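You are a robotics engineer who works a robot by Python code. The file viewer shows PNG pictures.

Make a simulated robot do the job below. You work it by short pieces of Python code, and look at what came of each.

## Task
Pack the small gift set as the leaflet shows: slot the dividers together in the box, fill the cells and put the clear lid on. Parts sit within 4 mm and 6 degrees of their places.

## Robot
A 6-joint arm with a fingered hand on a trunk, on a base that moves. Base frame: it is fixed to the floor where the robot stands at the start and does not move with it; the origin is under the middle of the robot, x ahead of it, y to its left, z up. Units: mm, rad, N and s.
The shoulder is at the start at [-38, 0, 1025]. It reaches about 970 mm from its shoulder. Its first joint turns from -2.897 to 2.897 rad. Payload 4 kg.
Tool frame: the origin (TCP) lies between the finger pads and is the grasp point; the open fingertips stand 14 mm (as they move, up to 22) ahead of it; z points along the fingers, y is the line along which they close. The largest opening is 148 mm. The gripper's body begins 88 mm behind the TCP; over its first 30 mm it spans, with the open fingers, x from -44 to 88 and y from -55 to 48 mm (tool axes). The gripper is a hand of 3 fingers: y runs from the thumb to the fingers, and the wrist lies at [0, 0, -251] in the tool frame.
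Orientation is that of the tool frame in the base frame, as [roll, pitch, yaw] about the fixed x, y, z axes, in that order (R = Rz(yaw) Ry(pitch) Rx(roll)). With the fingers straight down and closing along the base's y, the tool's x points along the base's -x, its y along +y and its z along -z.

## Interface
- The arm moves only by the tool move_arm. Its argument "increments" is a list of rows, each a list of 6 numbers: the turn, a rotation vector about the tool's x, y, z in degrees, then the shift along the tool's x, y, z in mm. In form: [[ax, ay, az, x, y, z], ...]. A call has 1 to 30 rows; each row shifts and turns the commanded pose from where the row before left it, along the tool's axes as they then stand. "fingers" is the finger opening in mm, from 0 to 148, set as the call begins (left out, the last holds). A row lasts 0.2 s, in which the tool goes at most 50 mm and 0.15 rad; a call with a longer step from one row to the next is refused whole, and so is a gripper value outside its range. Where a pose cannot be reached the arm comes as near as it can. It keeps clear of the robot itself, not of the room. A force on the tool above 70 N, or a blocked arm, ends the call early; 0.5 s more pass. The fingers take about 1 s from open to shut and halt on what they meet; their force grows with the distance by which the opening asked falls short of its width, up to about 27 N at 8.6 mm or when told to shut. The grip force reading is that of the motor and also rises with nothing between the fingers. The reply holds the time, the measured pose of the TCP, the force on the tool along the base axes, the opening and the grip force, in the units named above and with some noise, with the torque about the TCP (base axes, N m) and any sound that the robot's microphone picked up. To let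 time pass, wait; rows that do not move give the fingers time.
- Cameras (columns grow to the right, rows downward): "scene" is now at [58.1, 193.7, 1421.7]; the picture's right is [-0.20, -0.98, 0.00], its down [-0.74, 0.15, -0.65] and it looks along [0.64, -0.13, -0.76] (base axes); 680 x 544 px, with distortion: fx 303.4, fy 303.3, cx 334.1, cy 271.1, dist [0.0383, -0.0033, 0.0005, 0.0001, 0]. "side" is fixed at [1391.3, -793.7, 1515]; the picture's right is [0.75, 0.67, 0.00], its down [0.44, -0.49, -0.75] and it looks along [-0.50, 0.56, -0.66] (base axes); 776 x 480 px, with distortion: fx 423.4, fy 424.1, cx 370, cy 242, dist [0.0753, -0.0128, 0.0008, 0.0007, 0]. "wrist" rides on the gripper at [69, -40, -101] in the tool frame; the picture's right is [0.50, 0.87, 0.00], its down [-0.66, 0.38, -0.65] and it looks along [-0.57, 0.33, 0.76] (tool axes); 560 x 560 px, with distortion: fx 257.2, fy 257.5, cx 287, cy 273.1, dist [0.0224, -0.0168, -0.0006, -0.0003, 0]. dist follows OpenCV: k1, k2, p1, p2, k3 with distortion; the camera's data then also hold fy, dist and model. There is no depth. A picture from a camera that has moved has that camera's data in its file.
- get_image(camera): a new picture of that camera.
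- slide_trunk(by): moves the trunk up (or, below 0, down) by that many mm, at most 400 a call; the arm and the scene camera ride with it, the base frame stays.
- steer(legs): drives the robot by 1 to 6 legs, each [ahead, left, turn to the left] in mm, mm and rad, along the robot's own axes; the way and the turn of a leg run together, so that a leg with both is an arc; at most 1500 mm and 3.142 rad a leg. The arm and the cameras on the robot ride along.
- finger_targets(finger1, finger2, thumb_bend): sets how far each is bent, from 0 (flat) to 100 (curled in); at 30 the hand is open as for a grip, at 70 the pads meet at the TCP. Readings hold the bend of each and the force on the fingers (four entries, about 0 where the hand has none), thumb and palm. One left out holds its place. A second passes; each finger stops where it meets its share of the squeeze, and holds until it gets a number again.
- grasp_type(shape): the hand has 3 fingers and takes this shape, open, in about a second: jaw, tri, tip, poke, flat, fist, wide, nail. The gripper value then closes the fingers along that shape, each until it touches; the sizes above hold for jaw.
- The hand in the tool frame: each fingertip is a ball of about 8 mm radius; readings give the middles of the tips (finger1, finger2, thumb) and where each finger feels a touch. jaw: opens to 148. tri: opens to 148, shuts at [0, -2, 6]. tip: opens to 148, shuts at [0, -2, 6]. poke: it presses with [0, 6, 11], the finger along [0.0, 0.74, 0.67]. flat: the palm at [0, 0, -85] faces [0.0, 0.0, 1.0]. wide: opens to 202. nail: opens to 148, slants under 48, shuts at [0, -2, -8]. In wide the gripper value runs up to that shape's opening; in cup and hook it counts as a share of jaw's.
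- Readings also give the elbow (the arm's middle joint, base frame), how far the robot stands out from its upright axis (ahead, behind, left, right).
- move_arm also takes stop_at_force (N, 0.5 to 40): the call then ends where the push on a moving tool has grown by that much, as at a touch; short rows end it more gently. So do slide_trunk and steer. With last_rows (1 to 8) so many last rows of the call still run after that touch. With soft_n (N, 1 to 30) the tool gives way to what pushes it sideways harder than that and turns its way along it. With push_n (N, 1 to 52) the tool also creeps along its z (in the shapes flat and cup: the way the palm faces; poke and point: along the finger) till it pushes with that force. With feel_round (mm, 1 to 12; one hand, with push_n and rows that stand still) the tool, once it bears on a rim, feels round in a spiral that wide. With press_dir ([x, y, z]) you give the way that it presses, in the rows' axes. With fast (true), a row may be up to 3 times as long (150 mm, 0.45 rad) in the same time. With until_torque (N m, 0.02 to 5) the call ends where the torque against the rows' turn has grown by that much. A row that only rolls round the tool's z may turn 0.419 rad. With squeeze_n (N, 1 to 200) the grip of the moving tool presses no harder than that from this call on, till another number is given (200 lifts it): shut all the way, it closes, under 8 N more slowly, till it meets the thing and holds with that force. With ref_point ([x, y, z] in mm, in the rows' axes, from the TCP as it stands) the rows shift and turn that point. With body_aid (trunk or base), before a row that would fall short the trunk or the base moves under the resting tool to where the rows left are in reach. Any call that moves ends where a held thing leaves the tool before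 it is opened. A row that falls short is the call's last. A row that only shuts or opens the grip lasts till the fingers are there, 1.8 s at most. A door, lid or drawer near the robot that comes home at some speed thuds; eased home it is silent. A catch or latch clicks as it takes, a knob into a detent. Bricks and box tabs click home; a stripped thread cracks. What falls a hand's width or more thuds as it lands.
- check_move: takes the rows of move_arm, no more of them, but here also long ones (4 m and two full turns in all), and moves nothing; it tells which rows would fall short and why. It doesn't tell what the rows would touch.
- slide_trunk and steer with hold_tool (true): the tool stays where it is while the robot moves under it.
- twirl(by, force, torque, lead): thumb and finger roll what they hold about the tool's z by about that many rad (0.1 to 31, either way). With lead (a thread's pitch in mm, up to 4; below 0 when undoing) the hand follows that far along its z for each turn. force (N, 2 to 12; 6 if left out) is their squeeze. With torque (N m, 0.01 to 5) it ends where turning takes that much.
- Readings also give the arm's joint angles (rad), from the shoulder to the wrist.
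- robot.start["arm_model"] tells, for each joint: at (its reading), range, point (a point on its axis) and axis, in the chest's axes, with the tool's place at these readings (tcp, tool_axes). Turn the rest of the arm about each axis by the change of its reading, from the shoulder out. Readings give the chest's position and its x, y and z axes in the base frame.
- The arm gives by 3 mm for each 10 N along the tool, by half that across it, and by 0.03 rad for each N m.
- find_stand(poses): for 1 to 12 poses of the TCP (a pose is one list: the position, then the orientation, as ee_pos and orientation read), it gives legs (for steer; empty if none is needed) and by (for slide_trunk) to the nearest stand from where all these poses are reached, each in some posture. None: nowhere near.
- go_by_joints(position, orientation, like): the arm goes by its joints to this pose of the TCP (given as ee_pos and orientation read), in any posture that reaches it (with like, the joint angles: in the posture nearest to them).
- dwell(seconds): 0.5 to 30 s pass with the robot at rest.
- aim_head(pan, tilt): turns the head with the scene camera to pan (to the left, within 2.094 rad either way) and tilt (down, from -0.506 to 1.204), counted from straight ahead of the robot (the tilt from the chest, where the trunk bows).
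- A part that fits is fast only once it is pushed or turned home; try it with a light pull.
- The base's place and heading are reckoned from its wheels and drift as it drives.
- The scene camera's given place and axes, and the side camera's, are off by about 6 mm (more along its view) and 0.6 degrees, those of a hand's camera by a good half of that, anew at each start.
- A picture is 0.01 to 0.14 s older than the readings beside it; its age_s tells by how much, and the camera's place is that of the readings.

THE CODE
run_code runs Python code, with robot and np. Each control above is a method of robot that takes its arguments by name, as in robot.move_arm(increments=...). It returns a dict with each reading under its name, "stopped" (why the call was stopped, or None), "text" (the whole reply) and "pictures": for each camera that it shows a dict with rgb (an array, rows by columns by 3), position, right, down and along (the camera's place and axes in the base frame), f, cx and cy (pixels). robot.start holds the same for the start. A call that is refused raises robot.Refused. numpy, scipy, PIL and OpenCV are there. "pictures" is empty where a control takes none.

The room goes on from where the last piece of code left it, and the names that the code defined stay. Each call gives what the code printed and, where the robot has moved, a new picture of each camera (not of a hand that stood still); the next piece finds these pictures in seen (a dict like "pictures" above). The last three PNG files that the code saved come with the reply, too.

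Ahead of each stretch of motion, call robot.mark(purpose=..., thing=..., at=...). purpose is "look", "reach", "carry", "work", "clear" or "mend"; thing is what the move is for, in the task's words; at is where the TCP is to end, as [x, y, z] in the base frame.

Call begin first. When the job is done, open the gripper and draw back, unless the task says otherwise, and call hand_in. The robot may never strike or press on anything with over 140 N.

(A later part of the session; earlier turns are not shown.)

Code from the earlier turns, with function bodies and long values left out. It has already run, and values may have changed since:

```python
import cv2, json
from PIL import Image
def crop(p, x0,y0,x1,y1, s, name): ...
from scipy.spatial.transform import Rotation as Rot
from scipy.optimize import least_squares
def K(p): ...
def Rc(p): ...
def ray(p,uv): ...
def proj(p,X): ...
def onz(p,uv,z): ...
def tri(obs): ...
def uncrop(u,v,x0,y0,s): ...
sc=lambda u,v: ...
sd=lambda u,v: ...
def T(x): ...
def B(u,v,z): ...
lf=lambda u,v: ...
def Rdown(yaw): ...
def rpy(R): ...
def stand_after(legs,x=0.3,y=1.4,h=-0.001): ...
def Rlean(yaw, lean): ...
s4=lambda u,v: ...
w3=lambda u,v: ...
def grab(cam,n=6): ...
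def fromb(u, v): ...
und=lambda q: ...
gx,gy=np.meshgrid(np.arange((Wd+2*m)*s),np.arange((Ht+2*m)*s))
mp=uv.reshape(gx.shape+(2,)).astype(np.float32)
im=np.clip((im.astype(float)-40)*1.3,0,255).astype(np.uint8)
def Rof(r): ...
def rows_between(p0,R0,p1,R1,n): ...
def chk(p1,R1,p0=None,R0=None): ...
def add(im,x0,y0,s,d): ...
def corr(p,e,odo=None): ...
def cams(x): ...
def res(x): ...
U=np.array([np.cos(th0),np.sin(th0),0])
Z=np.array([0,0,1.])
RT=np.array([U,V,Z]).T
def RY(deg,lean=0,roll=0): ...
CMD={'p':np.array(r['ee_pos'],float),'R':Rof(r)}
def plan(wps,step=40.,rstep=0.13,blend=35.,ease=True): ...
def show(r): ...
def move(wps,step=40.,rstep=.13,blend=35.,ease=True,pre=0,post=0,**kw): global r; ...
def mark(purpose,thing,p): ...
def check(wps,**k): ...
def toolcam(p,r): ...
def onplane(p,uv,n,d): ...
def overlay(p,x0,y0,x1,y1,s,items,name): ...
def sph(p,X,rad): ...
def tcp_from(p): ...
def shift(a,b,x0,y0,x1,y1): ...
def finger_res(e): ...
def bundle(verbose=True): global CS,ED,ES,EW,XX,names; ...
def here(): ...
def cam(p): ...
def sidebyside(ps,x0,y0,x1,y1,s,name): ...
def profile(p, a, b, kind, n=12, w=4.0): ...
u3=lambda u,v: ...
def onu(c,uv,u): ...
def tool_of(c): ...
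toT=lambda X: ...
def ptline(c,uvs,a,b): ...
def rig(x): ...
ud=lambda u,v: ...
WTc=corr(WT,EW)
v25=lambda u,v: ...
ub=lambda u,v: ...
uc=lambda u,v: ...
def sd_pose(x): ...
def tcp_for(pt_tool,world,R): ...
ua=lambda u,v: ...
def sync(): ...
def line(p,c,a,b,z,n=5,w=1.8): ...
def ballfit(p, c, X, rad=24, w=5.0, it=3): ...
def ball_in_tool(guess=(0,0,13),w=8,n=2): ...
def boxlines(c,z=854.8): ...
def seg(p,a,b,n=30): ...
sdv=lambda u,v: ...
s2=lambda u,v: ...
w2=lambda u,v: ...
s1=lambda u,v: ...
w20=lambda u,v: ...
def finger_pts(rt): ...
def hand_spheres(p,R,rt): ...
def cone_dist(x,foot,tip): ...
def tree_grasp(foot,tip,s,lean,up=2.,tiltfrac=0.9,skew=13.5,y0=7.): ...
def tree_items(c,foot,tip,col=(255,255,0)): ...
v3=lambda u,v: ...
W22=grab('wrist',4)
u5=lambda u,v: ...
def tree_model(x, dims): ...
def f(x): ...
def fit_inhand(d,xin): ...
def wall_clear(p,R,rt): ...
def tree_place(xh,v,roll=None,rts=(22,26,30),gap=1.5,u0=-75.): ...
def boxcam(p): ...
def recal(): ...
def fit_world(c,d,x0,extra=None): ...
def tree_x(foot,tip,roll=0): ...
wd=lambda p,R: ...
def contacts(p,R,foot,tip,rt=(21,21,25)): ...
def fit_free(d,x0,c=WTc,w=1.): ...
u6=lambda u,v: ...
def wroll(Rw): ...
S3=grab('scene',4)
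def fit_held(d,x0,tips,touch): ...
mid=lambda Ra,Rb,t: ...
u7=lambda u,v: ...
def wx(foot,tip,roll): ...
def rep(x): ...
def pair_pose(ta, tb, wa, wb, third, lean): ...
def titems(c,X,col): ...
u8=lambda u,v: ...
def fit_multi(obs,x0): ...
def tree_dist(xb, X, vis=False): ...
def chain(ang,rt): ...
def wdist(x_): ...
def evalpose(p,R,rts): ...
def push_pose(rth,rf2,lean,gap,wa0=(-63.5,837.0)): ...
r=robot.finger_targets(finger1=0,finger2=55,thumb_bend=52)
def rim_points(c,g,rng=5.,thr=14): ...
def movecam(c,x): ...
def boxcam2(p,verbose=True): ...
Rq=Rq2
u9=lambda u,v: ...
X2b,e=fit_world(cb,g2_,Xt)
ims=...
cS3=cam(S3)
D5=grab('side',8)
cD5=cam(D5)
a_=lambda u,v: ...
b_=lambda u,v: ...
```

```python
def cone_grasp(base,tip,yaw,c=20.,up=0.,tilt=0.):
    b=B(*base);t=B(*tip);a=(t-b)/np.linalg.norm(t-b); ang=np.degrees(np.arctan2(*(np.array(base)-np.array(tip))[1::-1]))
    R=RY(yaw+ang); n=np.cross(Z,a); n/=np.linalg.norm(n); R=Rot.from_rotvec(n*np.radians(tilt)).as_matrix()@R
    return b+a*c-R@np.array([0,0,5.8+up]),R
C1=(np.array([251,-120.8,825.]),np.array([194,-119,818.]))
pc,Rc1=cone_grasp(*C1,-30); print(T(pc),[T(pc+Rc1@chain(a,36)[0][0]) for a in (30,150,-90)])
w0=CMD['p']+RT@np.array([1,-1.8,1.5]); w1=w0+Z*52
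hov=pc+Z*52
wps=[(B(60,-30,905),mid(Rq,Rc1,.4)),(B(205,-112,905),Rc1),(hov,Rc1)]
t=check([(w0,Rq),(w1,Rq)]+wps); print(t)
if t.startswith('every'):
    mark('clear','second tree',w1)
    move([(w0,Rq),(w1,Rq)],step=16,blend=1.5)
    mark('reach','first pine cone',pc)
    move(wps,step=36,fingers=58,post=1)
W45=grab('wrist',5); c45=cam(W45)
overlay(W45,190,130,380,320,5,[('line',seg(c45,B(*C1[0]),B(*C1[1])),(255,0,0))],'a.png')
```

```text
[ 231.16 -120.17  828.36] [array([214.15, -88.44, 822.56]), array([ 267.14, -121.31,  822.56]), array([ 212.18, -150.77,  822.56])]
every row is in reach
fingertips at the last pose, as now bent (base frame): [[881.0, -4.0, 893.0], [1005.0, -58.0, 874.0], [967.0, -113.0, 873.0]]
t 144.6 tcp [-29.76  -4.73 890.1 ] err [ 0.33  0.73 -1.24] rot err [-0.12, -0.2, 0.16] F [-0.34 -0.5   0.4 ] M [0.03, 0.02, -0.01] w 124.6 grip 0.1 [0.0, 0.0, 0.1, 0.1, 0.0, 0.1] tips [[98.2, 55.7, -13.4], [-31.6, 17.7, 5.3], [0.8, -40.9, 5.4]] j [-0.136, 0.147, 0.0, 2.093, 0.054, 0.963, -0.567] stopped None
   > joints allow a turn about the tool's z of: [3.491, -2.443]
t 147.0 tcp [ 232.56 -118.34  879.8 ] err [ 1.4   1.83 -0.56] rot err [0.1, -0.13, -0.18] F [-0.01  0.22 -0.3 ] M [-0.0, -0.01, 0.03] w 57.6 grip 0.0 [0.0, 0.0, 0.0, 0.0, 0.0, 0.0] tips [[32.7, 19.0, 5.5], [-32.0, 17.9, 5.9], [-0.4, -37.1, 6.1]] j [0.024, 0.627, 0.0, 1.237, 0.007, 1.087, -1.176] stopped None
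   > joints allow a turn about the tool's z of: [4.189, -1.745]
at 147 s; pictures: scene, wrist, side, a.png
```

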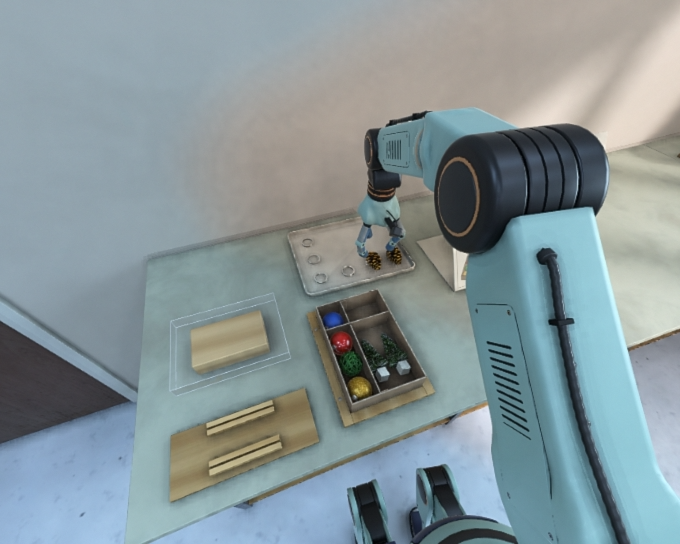

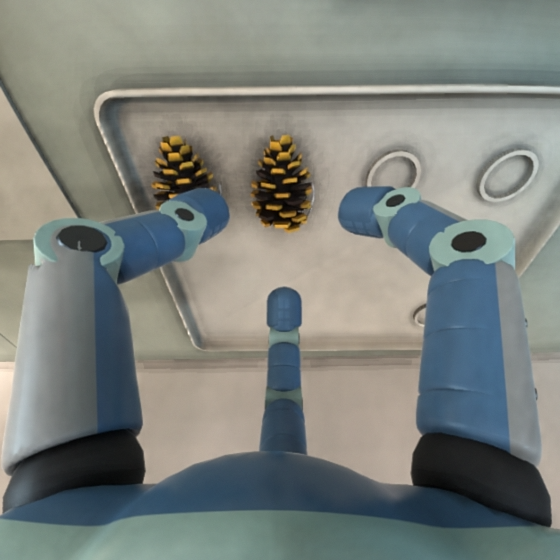

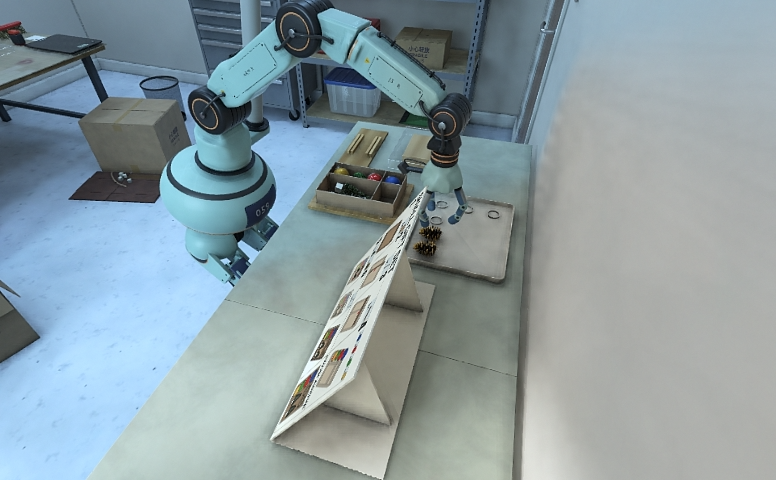

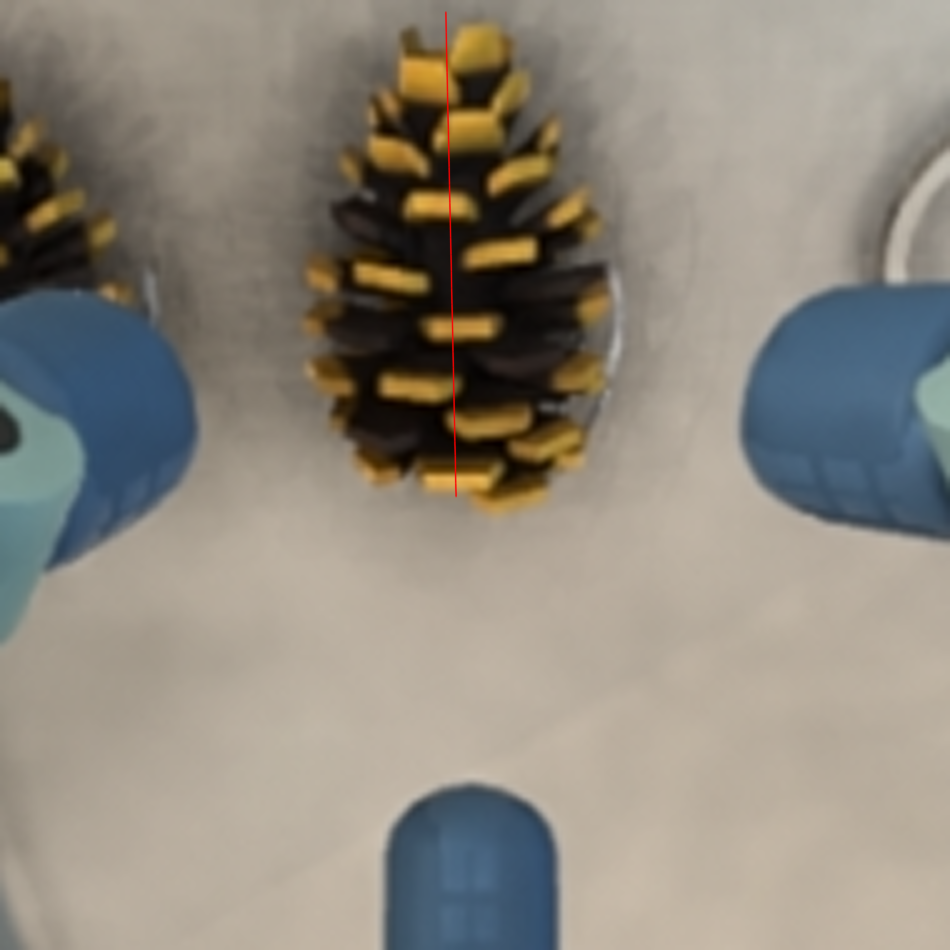

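```python
PROF=np.array([(0,6),(3,12),(8,16.5),(15,18.8),(22,19),(30,17),(38,14),(46,10),(52,7),(56,4)],float)
def pine_items(c,b,t,col=(0,255,255),rings=True):
    a=(t-b)/np.linalg.norm(t-b); e_=np.cross(a,[.01,.02,1.]); e_/=np.linalg.norm(e_); n_=np.cross(e_,a); th=np.linspace(0,2*np.pi,40)[:,None]
    pts=np.vstack([proj(c,b+a*s+r_*(np.cos(th)*e_+np.sin(th)*n_)) for s,r_ in PROF]); h=cv2.convexHull(pts.astype(np.float32))[:,0]
    return [('line',np.vstack([h,h[:1]]),col),('line',seg(c,b,b+a*56),(255,0,0))]
C1=(np.array([251,-120.2,825.]),np.array([195,-118.4,818.]))
pc,Rc1=cone_grasp(*C1,-30,up=-.5)
pm,Rm=tool_of(c45); print(T(pm),here())
goal=CMD['p']+(pc-pm)
move([(goal+Z*12,Rc1)],step=20,ease=False)
move([(goal,Rc1)],step=6,ease=False,post=1,stop_at_force=3)
W46=grab('wrist',5); c46=cam(W46); print(T(tool_of(c46)[0]),T(pc))
overlay(W46,190,140,380,330,5,pine_items(c46,B(*C1[0]),B(*C1[1])),'a.png')
overlay(W45,190,110,380,300,5,pine_items(c45,B(*C1[0]),B(*C1[1])),'b.png')
overlay(D5,405,215,455,265,16,pine_items(cD5,B(*C1[0]),B(*C1[1])),'c.png')
```

```text
[ 233.62 -117.77  878.78] [ 231.16 -120.17  880.36]
t 147.8 tcp [ 230.04 -120.48  841.5 ] err [1.33 1.48 0.1 ] rot err [0.05, -0.3, -0.32] F [-0.56 -0.73 -0.2 ] M [0.01, 0.02, 0.0] w 57.6 grip 0.1 [0.0, 0.0, 0.1, 0.0, 0.0, 0.1] tips [[32.7, 19.0, 5.5], [-32.0, 17.9, 5.9], [-0.4, -37.1, 6.1]] j [0.03, 0.667, 0.0, 1.283, 0.009, 1.0, -1.18] stopped None
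   > joints allow a turn about the tool's z of: [4.189, -1.745]
t 148.6 tcp [ 229.94 -121.65  829.9 ] err [1.24 0.31 0.5 ] rot err [0.05, -0.3, -0.32] F [-0.25  0.66 -0.3 ] M [0.0, 0.01, 0.02] w 57.6 grip 0.0 [0.1, 0.0, 0.1, 0.1, 0.0, 0.0] tips [[32.7, 19.0, 5.5], [-32.0, 17.9, 5.9], [-0.4, -37.1, 6.1]] j [0.03, 0.684, 0.0, 1.288, 0.009, 0.977, -1.182] stopped None
   > joints allow a turn about the tool's z of: [4.189, -1.745]
[ 230.37 -119.79  828.81] [ 231.16 -119.56  827.82]
at 149 s; pictures: scene, wrist, side, a.png, b.png, c.png
```

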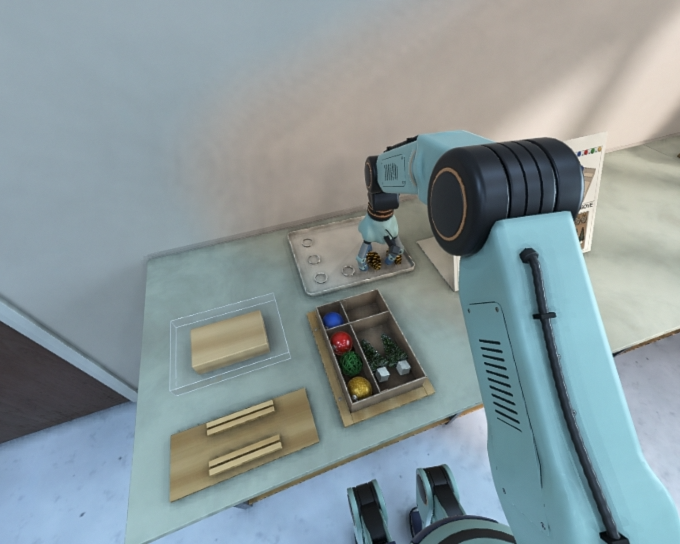

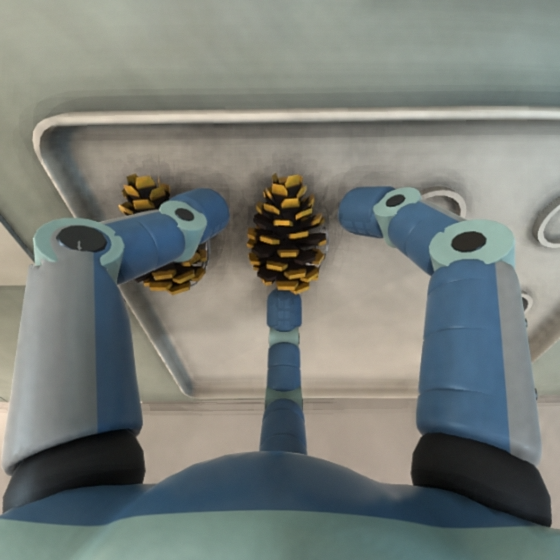

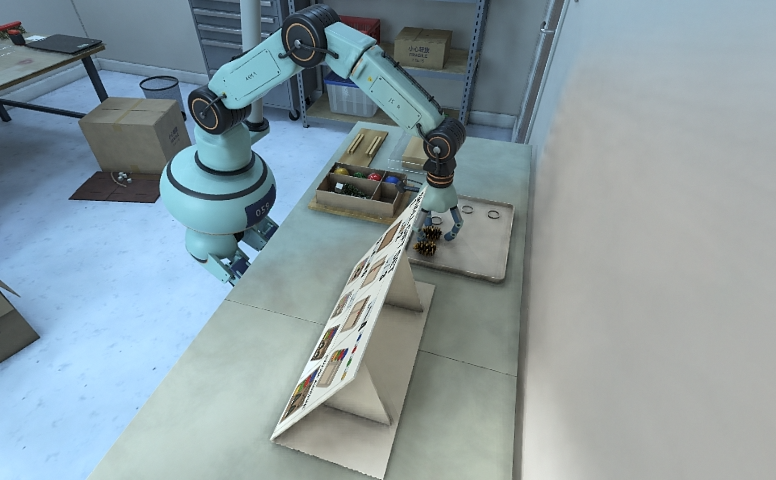

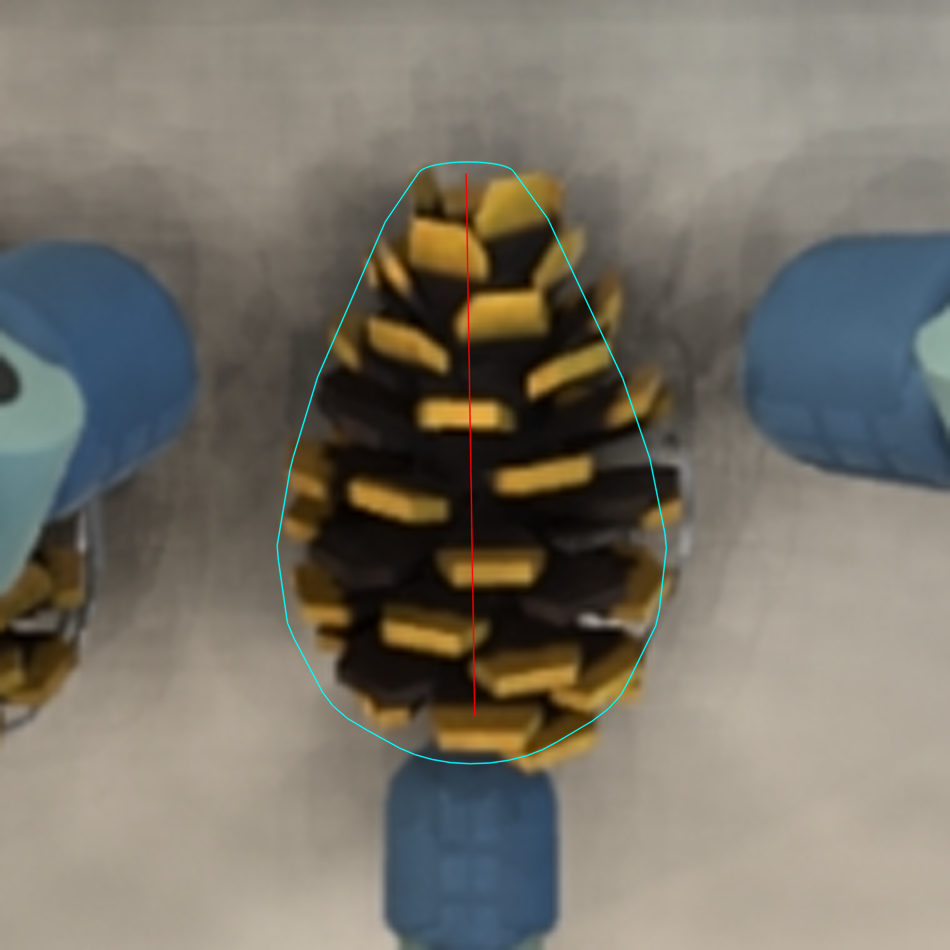

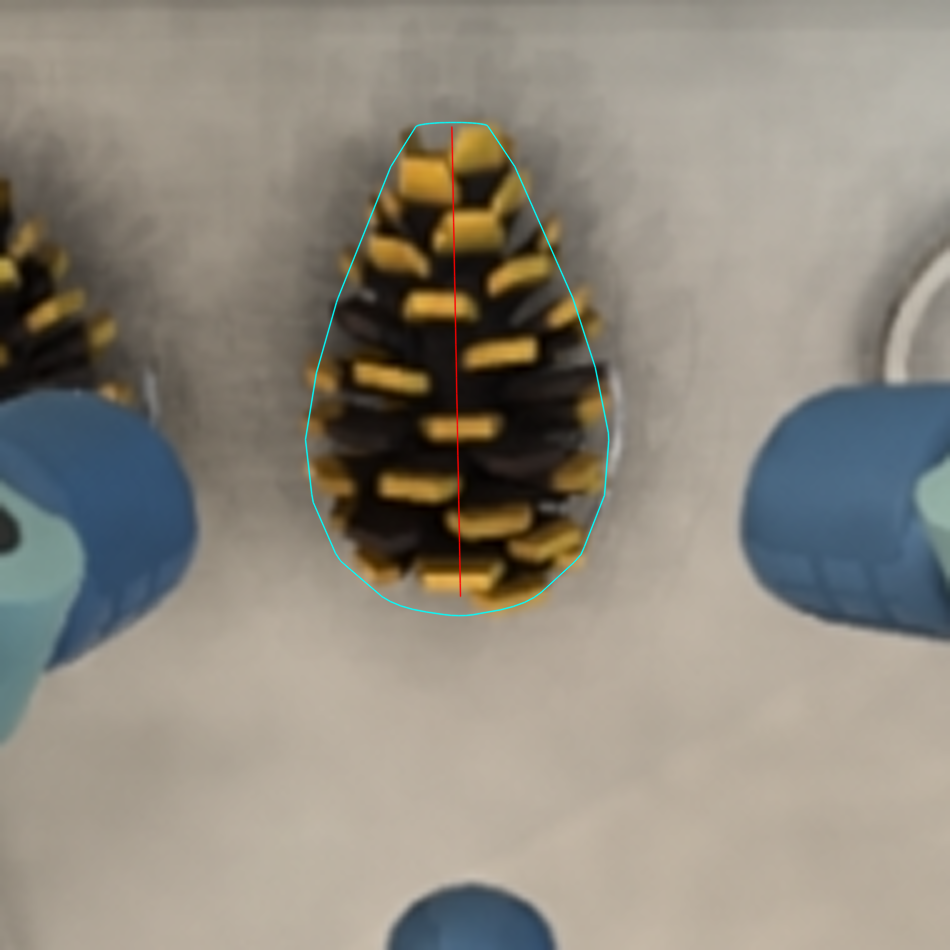

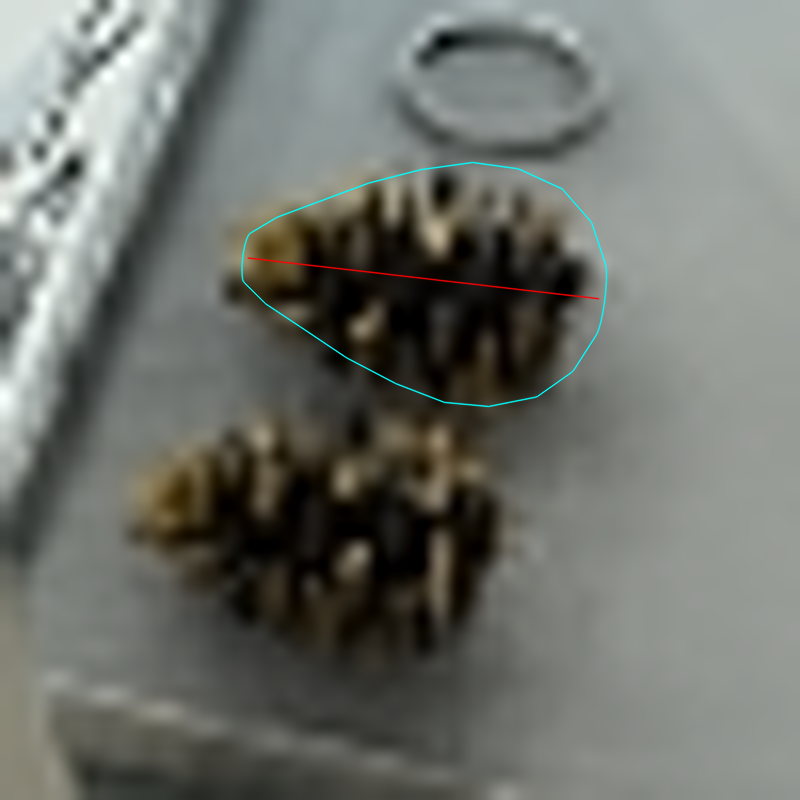

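```python
g=CMD['p']+RT@np.array([.3,1.,-1.2])
move([(g,Rc1)],step=1,ease=False,post=4,fingers=14,squeeze_n=6)
W47=grab('wrist',5); c47=cam(W47); print(T(tool_of(c47)[0]))
overlay(W47,190,140,380,330,5,pine_items(c47,B(*C1[0]),B(*C1[1])),'a.png')
```

```text
t 150.7 tcp [ 229.67 -120.09  828.  ] err [ 0.66  0.87 -0.2 ] rot err [-0.01, -0.4, -0.32] F [ 0.15 -0.4  -0.9 ] M [0.03, -0.01, 0.0] w 30.1 grip 4.2 [2.5, 1.5, 0.0, 0.0, 2.8, 0.0] tips [[19.0, 10.9, 5.1], [-18.7, 10.1, 5.3], [-0.4, -22.4, 4.8]] j [0.028, 0.684, 0.0, 1.288, 0.009, 0.974, -1.18] stopped None
   > mean force: [-0.05, -0.28, 0.43]
   > touch: [[16.6, 9.6, 4.9], [-11.9, 7.1, 5.1], [1.1, -18.6, 4.5]]
   > joints allow a turn about the tool's z of: [4.189, -1.745]
[ 230.13 -119.77  827.43]
at 151 s; pictures: scene, wrist, side, a.png
```

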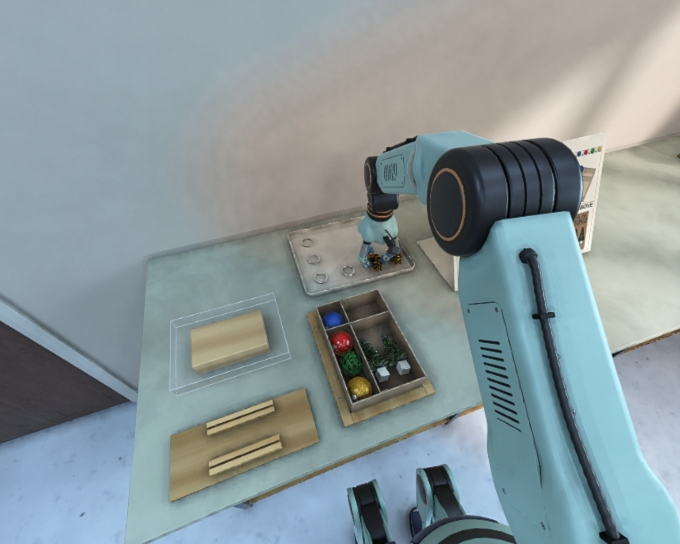

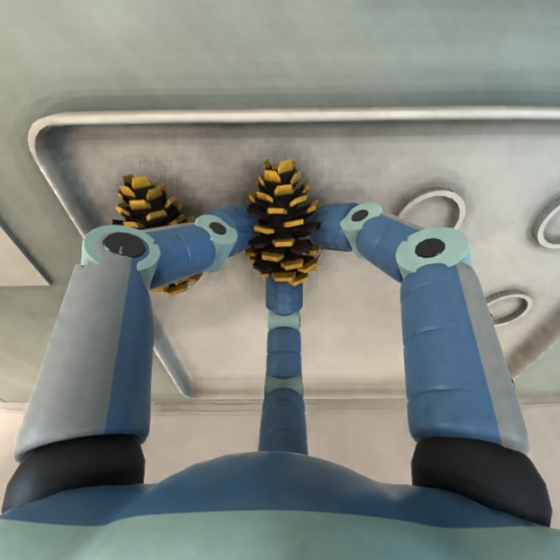

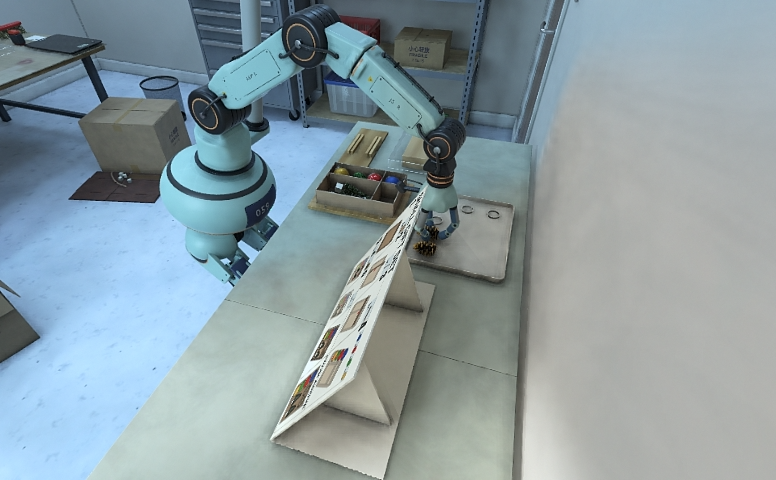

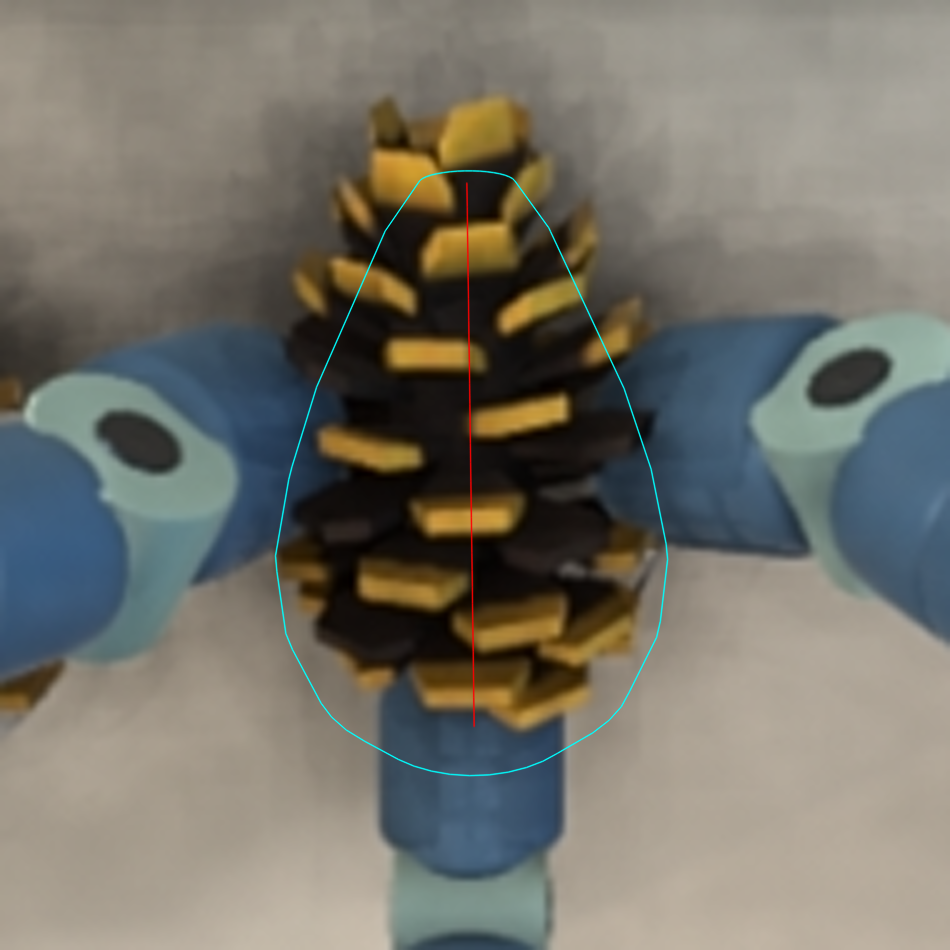

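```python
F46=dict(A=(518,203),B=(447,247),C=(502,312),D=(408,343),E=(568,368),F=(462,414),G=(544,475),H=(397,501),I=(492,571),J=(430,635),K=(528,676),L=(488,735))
F45=dict(A=(478,148),B=(428,178),C=(470,231),D=(398,254),E=(520,275),F=(440,305),G=(502,353),H=(391,377),I=(462,428),J=(418,488),K=(490,522),L=(460,578))
F47=dict(A=(478,135),B=(410,180),C=(470,250),D=(375,285),E=(541,303),F=(433,355),G=(520,414),H=(370,450),I=(468,518),J=(412,588),K=(513,628),L=(470,692))
def cframe(b,t):
    a=(t-b)/np.linalg.norm(t-b); y=np.cross(Z,a); y/=np.linalg.norm(y); return np.array([a,y,np.cross(a,y)]).T
Cb,Ct=B(251,-119.4,825),B(195,-117.2,818); Rcn=cframe(Cb,Ct)
def on_pine(c,uv,b,R):
    o,d=ray(c,uv); ts=np.arange(60,220,.1); q=(o+ts[:,None]*d-b)@R
    f=np.hypot(q[:,1],q[:,2])-np.interp(q[:,0],PROF[:,0],PROF[:,1]+.3,left=-1,right=-1); i=np.argmax(f<0) if (f<0).any() else np.argmin(f); return q[i]
FEAT={k:on_pine(c46,uncrop(*uv,190,140,5),Cb,Rcn) for k,uv in F46.items()}
for k in FEAT:
    X_,e=tri([(c45,uncrop(*F45[k],190,110,5)),(c46,uncrop(*F46[k],190,140,5))]); print(k,FEAT[k],Rcn.T@(X_-Cb),e)
def fit_pine(c,obs,x0,sig=(4,4,1.5,.15,.08,.15)):
    R0=Rot.from_rotvec(x0[3:]).as_matrix()
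    def f(x):
        R=Rot.from_rotvec(x[3:]).as_matrix(); dm=R0.T@((x[:3]+R[:,0]*22)-(x0[:3]+R0[:,0]*22))
        return np.concatenate([(proj(c,x[:3]+R@FEAT[k])[0]-uv)/.5 for k,uv in obs.items()]+[np.r_[dm,Rot.from_matrix(R0.T@R).as_rotvec()]/sig])
    s=least_squares(f,x0); return s.x,np.sqrt(np.mean(s.fun**2))
x0=np.r_[Cb-U*5,Rot.from_matrix(Rcn).as_rotvec()]
xw,e=fit_pine(c47,{k:uncrop(*uv,190,140,5) for k,uv in F47.items()},x0); Rw=Rot.from_rotvec(xw[3:]).as_matrix()
print(e,T(xw[:3]),T(xw[:3]+Rw[:,0]*56),np.degrees(Rot.from_matrix(Rcn.T@Rw).as_rotvec()))
pm,Rm=tool_of(c47); xp=np.r_[Rm.T@(xw[:3]-pm),Rot.from_matrix(Rm.T@Rw).as_rotvec()]; print(xp)
def pine_place(xp,v,ub=53.,gap=1.5,pitch=7.1):
    Rh=Rot.from_rotvec(xp[3:]).as_matrix(); a=RT@np.array([np.cos(np.radians(pitch)),-.004,-np.sin(np.radians(pitch))]); R=cframe(np.zeros(3),a)@Rh.T
    for z in np.arange(850,900,.25):
        p=B(ub,v,z)-R@xp[:3]
        if min(wall_clear(p,R,rt) for rt in (22,26,30,35))>=gap: return p,R,z
pp,RR,zz=pine_place(xp,-4.3); print(T(pp),zz,RT.T@RR)
```

```text
A [54.66 -3.09  4.28] [54.41 -2.43  3.87] [0.7, 0.7]
B [51.88  2.66  6.81] [51.69  3.17  6.29] [0.5, 0.5]
C [47.42 -1.78  9.33] [46.61 -1.34  7.15] [0.5, 0.5]
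D [44.75  5.94  9.09] [44.35  6.55  8.03] [0.5, 0.5]
E [42.7  -7.31  9.35] [42.53 -6.86  9.17] [0.5, 0.5]
F [40.22  1.49 13.06] [40.13  1.94 12.94] [0.5, 0.5]
G [35.33 -5.31 14.28] [35.68 -4.83 15.15] [0.4, 0.4]
H [33.03  7.02 14.46] [32.58  7.55 13.58] [0.5, 0.5]
I [28.13 -0.98 17.73] [28.38 -0.48 18.26] [0.5, 0.5]
J [22.35  4.36 18.68] [20.8   4.85 16.29] [0.4, 0.4]
K [18.08 -4.17 18.71] [17.33 -3.67 17.74] [0.5, 0.5]
L [10.76 -0.65 17.64] [ 9.75 -0.1  16.39] [0.6, 0.6]
0.567369387281066 [ 245.4  -121.6   823.95] [ 189.9  -120.43  816.55] [3.93 0.5  1.01]
[-13.91   6.54   3.53  -2.99   0.82  -0.22]
[ 68.28  -5.48 871.21] 867.5 [[ 0.86 -0.51  0.01]
 [-0.51 -0.86 -0.07]
 [ 0.04  0.06 -1.  ]]
at 151 s; pictures: none, as the robot has not moved
```

```python
Rz=lambda d:Rot.from_euler('z',d,degrees=True).as_matrix()
w1=CMD['p']+Z*30
wps=[(CMD['p']+Z*66-U*10,Rz(-25)@Rc1),(B(160,-70,905),Rz(-90)@Rc1),(pp+Z*30+U*12,mid(Rz(-90)@Rc1,RR,.85)),(pp+Z*22,RR)]
t=check([(w1,Rc1)]+wps,rstep=.146,step=35); print(t,len(plan(wps,rstep=.146,step=35)[0]))
if t.startswith('every'):
    mark('carry','first pine cone',pp)
    move([(w1,Rc1)],step=15,ease=False)
    if r['stopped'] is None and r['width']>24:
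        move(wps,rstep=.146,step=35,post=1)
W48=grab('wrist',5); cb=boxcam2(W48); print(T(tool_of(cb)[0]),here())
Rh=Rot.from_rotvec(xp[3:]).as_matrix()
overlay(W48,190,140,380,330,5,pine_items(WTc,xp[:3],xp[:3]+Rh[:,0]*56)+[('pt',proj(WTc,[xp[:3]+Rh@FEAT[k] for k in FEAT]),(255,0,0))],'a.png')
overlay(W48,0,0,560,560,2,boxlines(cb),'b.png')
```

```text
every row is in reach
fingertips at the last pose, as now bent (base frame): [[794.0, -49.0, 888.0], [757.0, -44.0, 887.0], [778.0, -14.0, 886.0]] 23
t 151.5 tcp [ 230.59 -119.75  857.2 ] err [ 1.59  1.21 -1.  ] rot err [-0.01, -0.4, -0.32] F [ 0.5  -0.12  0.2 ] M [-0.0, 0.01, -0.02] w 30.1 grip 4.4 [2.8, 1.5, 0.1, 0.0, 3.1, 0.0] tips [[19.0, 10.9, 5.1], [-18.7, 10.1, 5.3], [-0.4, -22.4, 4.8]] j [0.03, 0.644, 0.0, 1.274, 0.009, 1.028, -1.18] stopped None
   > touch: [[17.1, 8.4, 5.3], [-12.3, 6.8, 4.9], [1.4, -19.8, 4.3]]
   > joints allow a turn about the tool's z of: [4.189, -1.745]
t 156.6 tcp [ 67.61  -5.02 891.3 ] err [-0.67  0.46 -1.91] rot err [0.09, -0.14, -0.23] F [ 0.18 -0.08 -0.1 ] M [-0.02, -0.02, 0.0] w 30.3 grip 4.3 [3.7, 1.0, 0.0, 0.0, 4.2, 0.0] tips [[19.0, 10.9, 5.1], [-18.7, 10.1, 5.3], [-0.4, -22.4, 4.8]] j [-0.22, 0.208, 0.0, 1.962, -0.154, 0.796, 2.295] stopped None
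   > touch: [[17.2, 8.6, 5.0], [-12.2, 6.4, 5.8], [0.2, -18.6, 5.0]]
   > joints allow a turn about the tool's z of: [0.698, -5.236]
cam shift [-0.96  1.64 -0.74] rot [ 0.07 -0.09 -0.06] {0: (29, -0.0), 1: (40, 0.04), 2: (28, 0.23), 3: (27, 0.21), 4: (34, -0.41), 5: (4, 1.24)}
[ 66.54  -3.89 890.61] [ 68.28  -5.48 893.21]
at 157 s; pictures: scene, wrist, side, a.png, b.png
```

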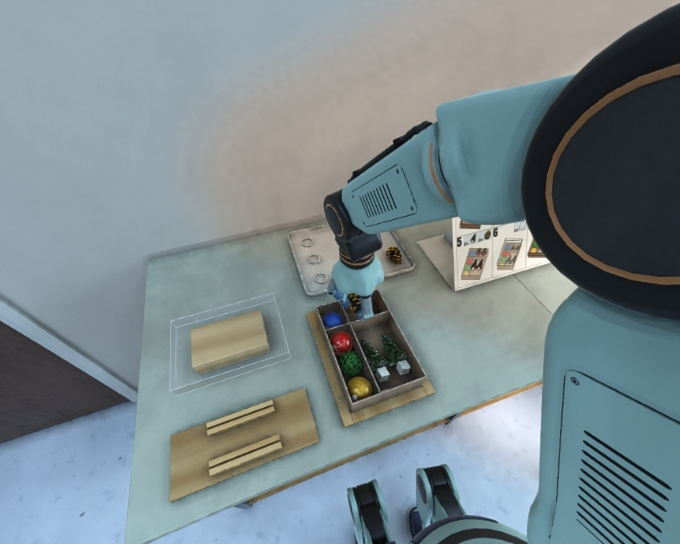

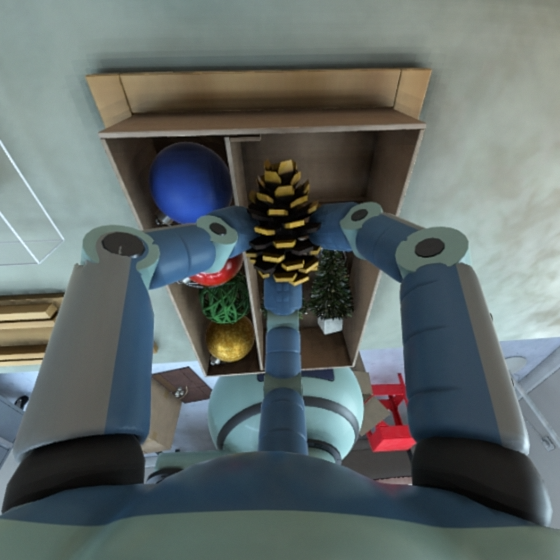

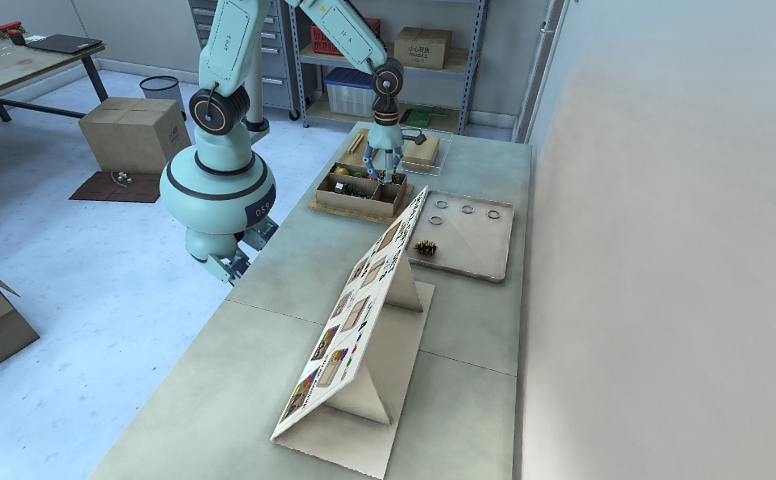

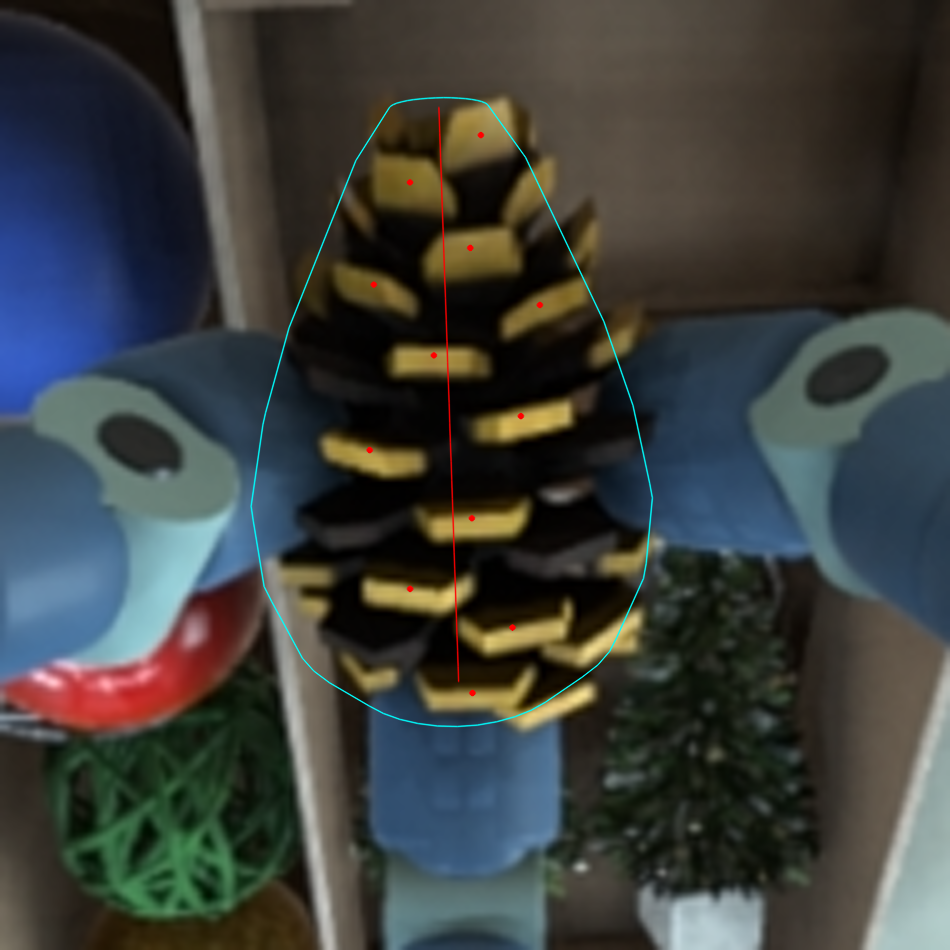

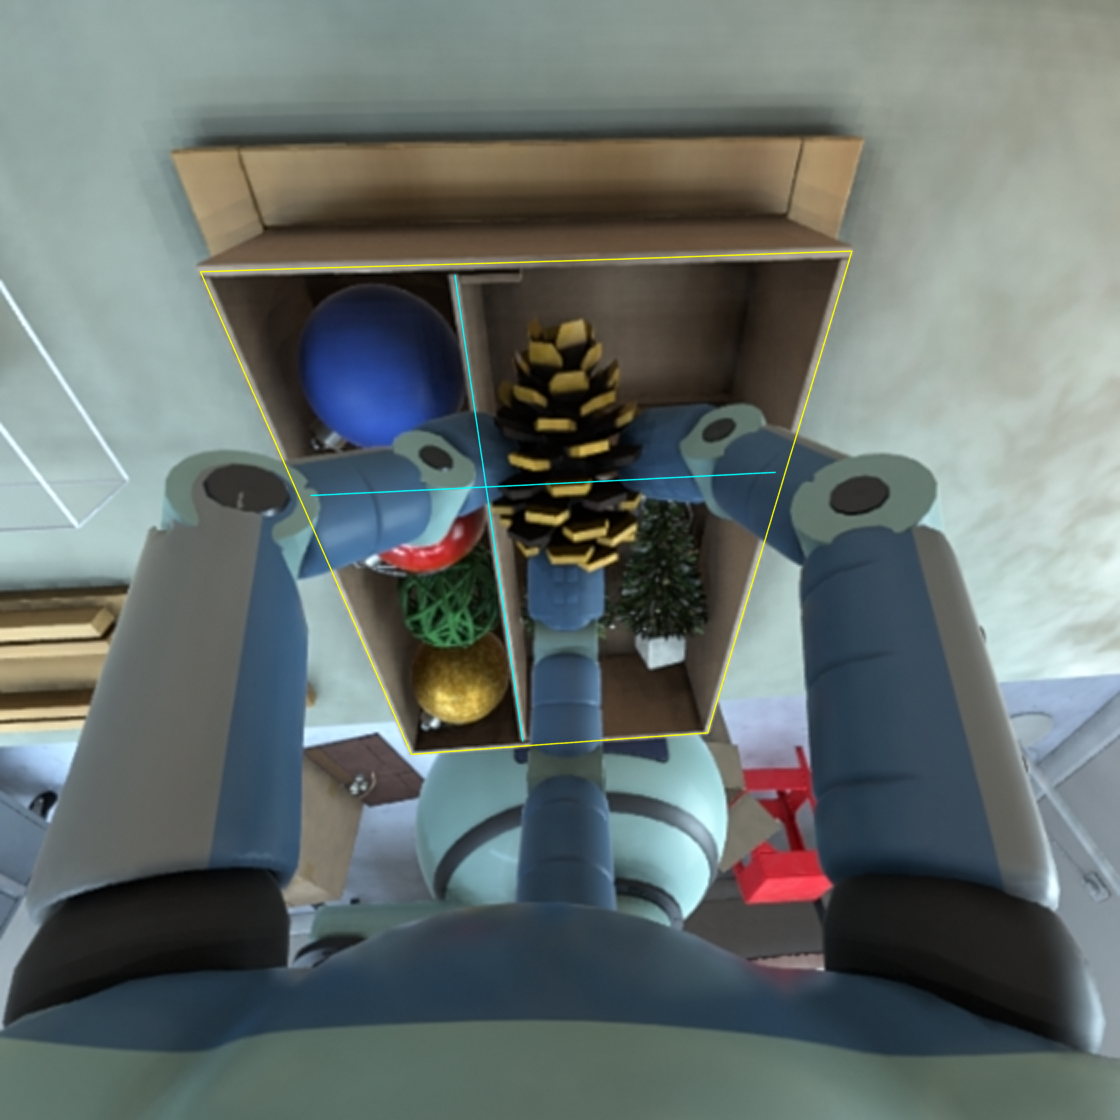

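```python
xp2=xp.copy(); xp2[:3]+=np.array([.5,.866,0])*1.1
pm,Rm=tool_of(cb)
def pine_rep(pm,Rm,xp):
    Rh=Rot.from_rotvec(xp[3:]).as_matrix(); b=T(pm+Rm@xp[:3]); t=T(pm+Rm@(xp[:3]+Rh[:,0]*56)); print('base',b,'tip',t,'yaw',np.degrees(np.arctan2(*(t-b)[1::-1])).round(1),'clear',[round(float(wall_clear(pm,Rm,rt)),1) for rt in (22,30,35)]); return b,t
pine_rep(pm,Rm,xp2)
pp,RR2,zz=pine_place(xp2,-4.3); print(T(pp))
goal=CMD['p']+(pp-pm)
move([(goal,RR)],step=7,ease=False,post=1,stop_at_force=2.5)
W49=grab('wrist',5); cb=boxcam2(W49); pm,Rm=tool_of(cb); print(T(pm)); pine_rep(pm,Rm,xp2)
D6=grab('side',8); cD6=cam(D6); Rh=Rot.from_rotvec(xp2[3:]).as_matrix()
overlay(D6,355,160,420,215,14,boxlines(cD6)+pine_items(cD6,pm+Rm@xp2[:3],pm+Rm@(xp2[:3]+Rh[:,0]*56)),'a.png')
overlay(W49,60,60,500,400,2.5,boxlines(cb),'b.png')
```

```text
base [ 51.26  -3.75 886.92] tip [106.85  -4.13 880.21] yaw -0.4 clear [21.9, 21.2, 21.4]
[ 68.29  -4.38 871.13]
t 157.8 tcp [ 70.11  -6.28 872.6 ] err [ 0.07 -0.31 -1.12] rot err [0.05, 0.02, -0.12] F [0.44 0.24 0.6 ] M [-0.0, -0.01, 0.01] w 30.3 grip 4.0 [3.8, 0.8, 0.0, 0.1, 4.0, 0.0] tips [[19.0, 10.9, 5.1], [-18.7, 10.1, 5.3], [-0.4, -22.4, 4.8]] j [-0.215, 0.248, 0.0, 1.969, -0.161, 0.75, 2.299] stopped None
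   > touch: [[17.9, 8.9, 4.8], [-10.9, 6.3, 6.5], [1.3, -18.9, 5.2]]
   > joints allow a turn about the tool's z of: [0.698, -5.236]
cam shift [-0.63  0.82  0.03] rot [ 0.07 -0.17 -0.06] {0: (29, 0.01), 1: (40, 0.0), 2: (29, 0.23), 3: (26, 0.23), 4: (34, -0.36), 5: (18, -0.02)}
[ 69.2   -4.63 871.68]
base [ 53.92  -4.54 867.98] tip [109.53  -4.76 861.34] yaw -0.2 clear [3.7, 2.3, 3.0]
at 158 s; pictures: scene, wrist, side, a.png, b.png
```

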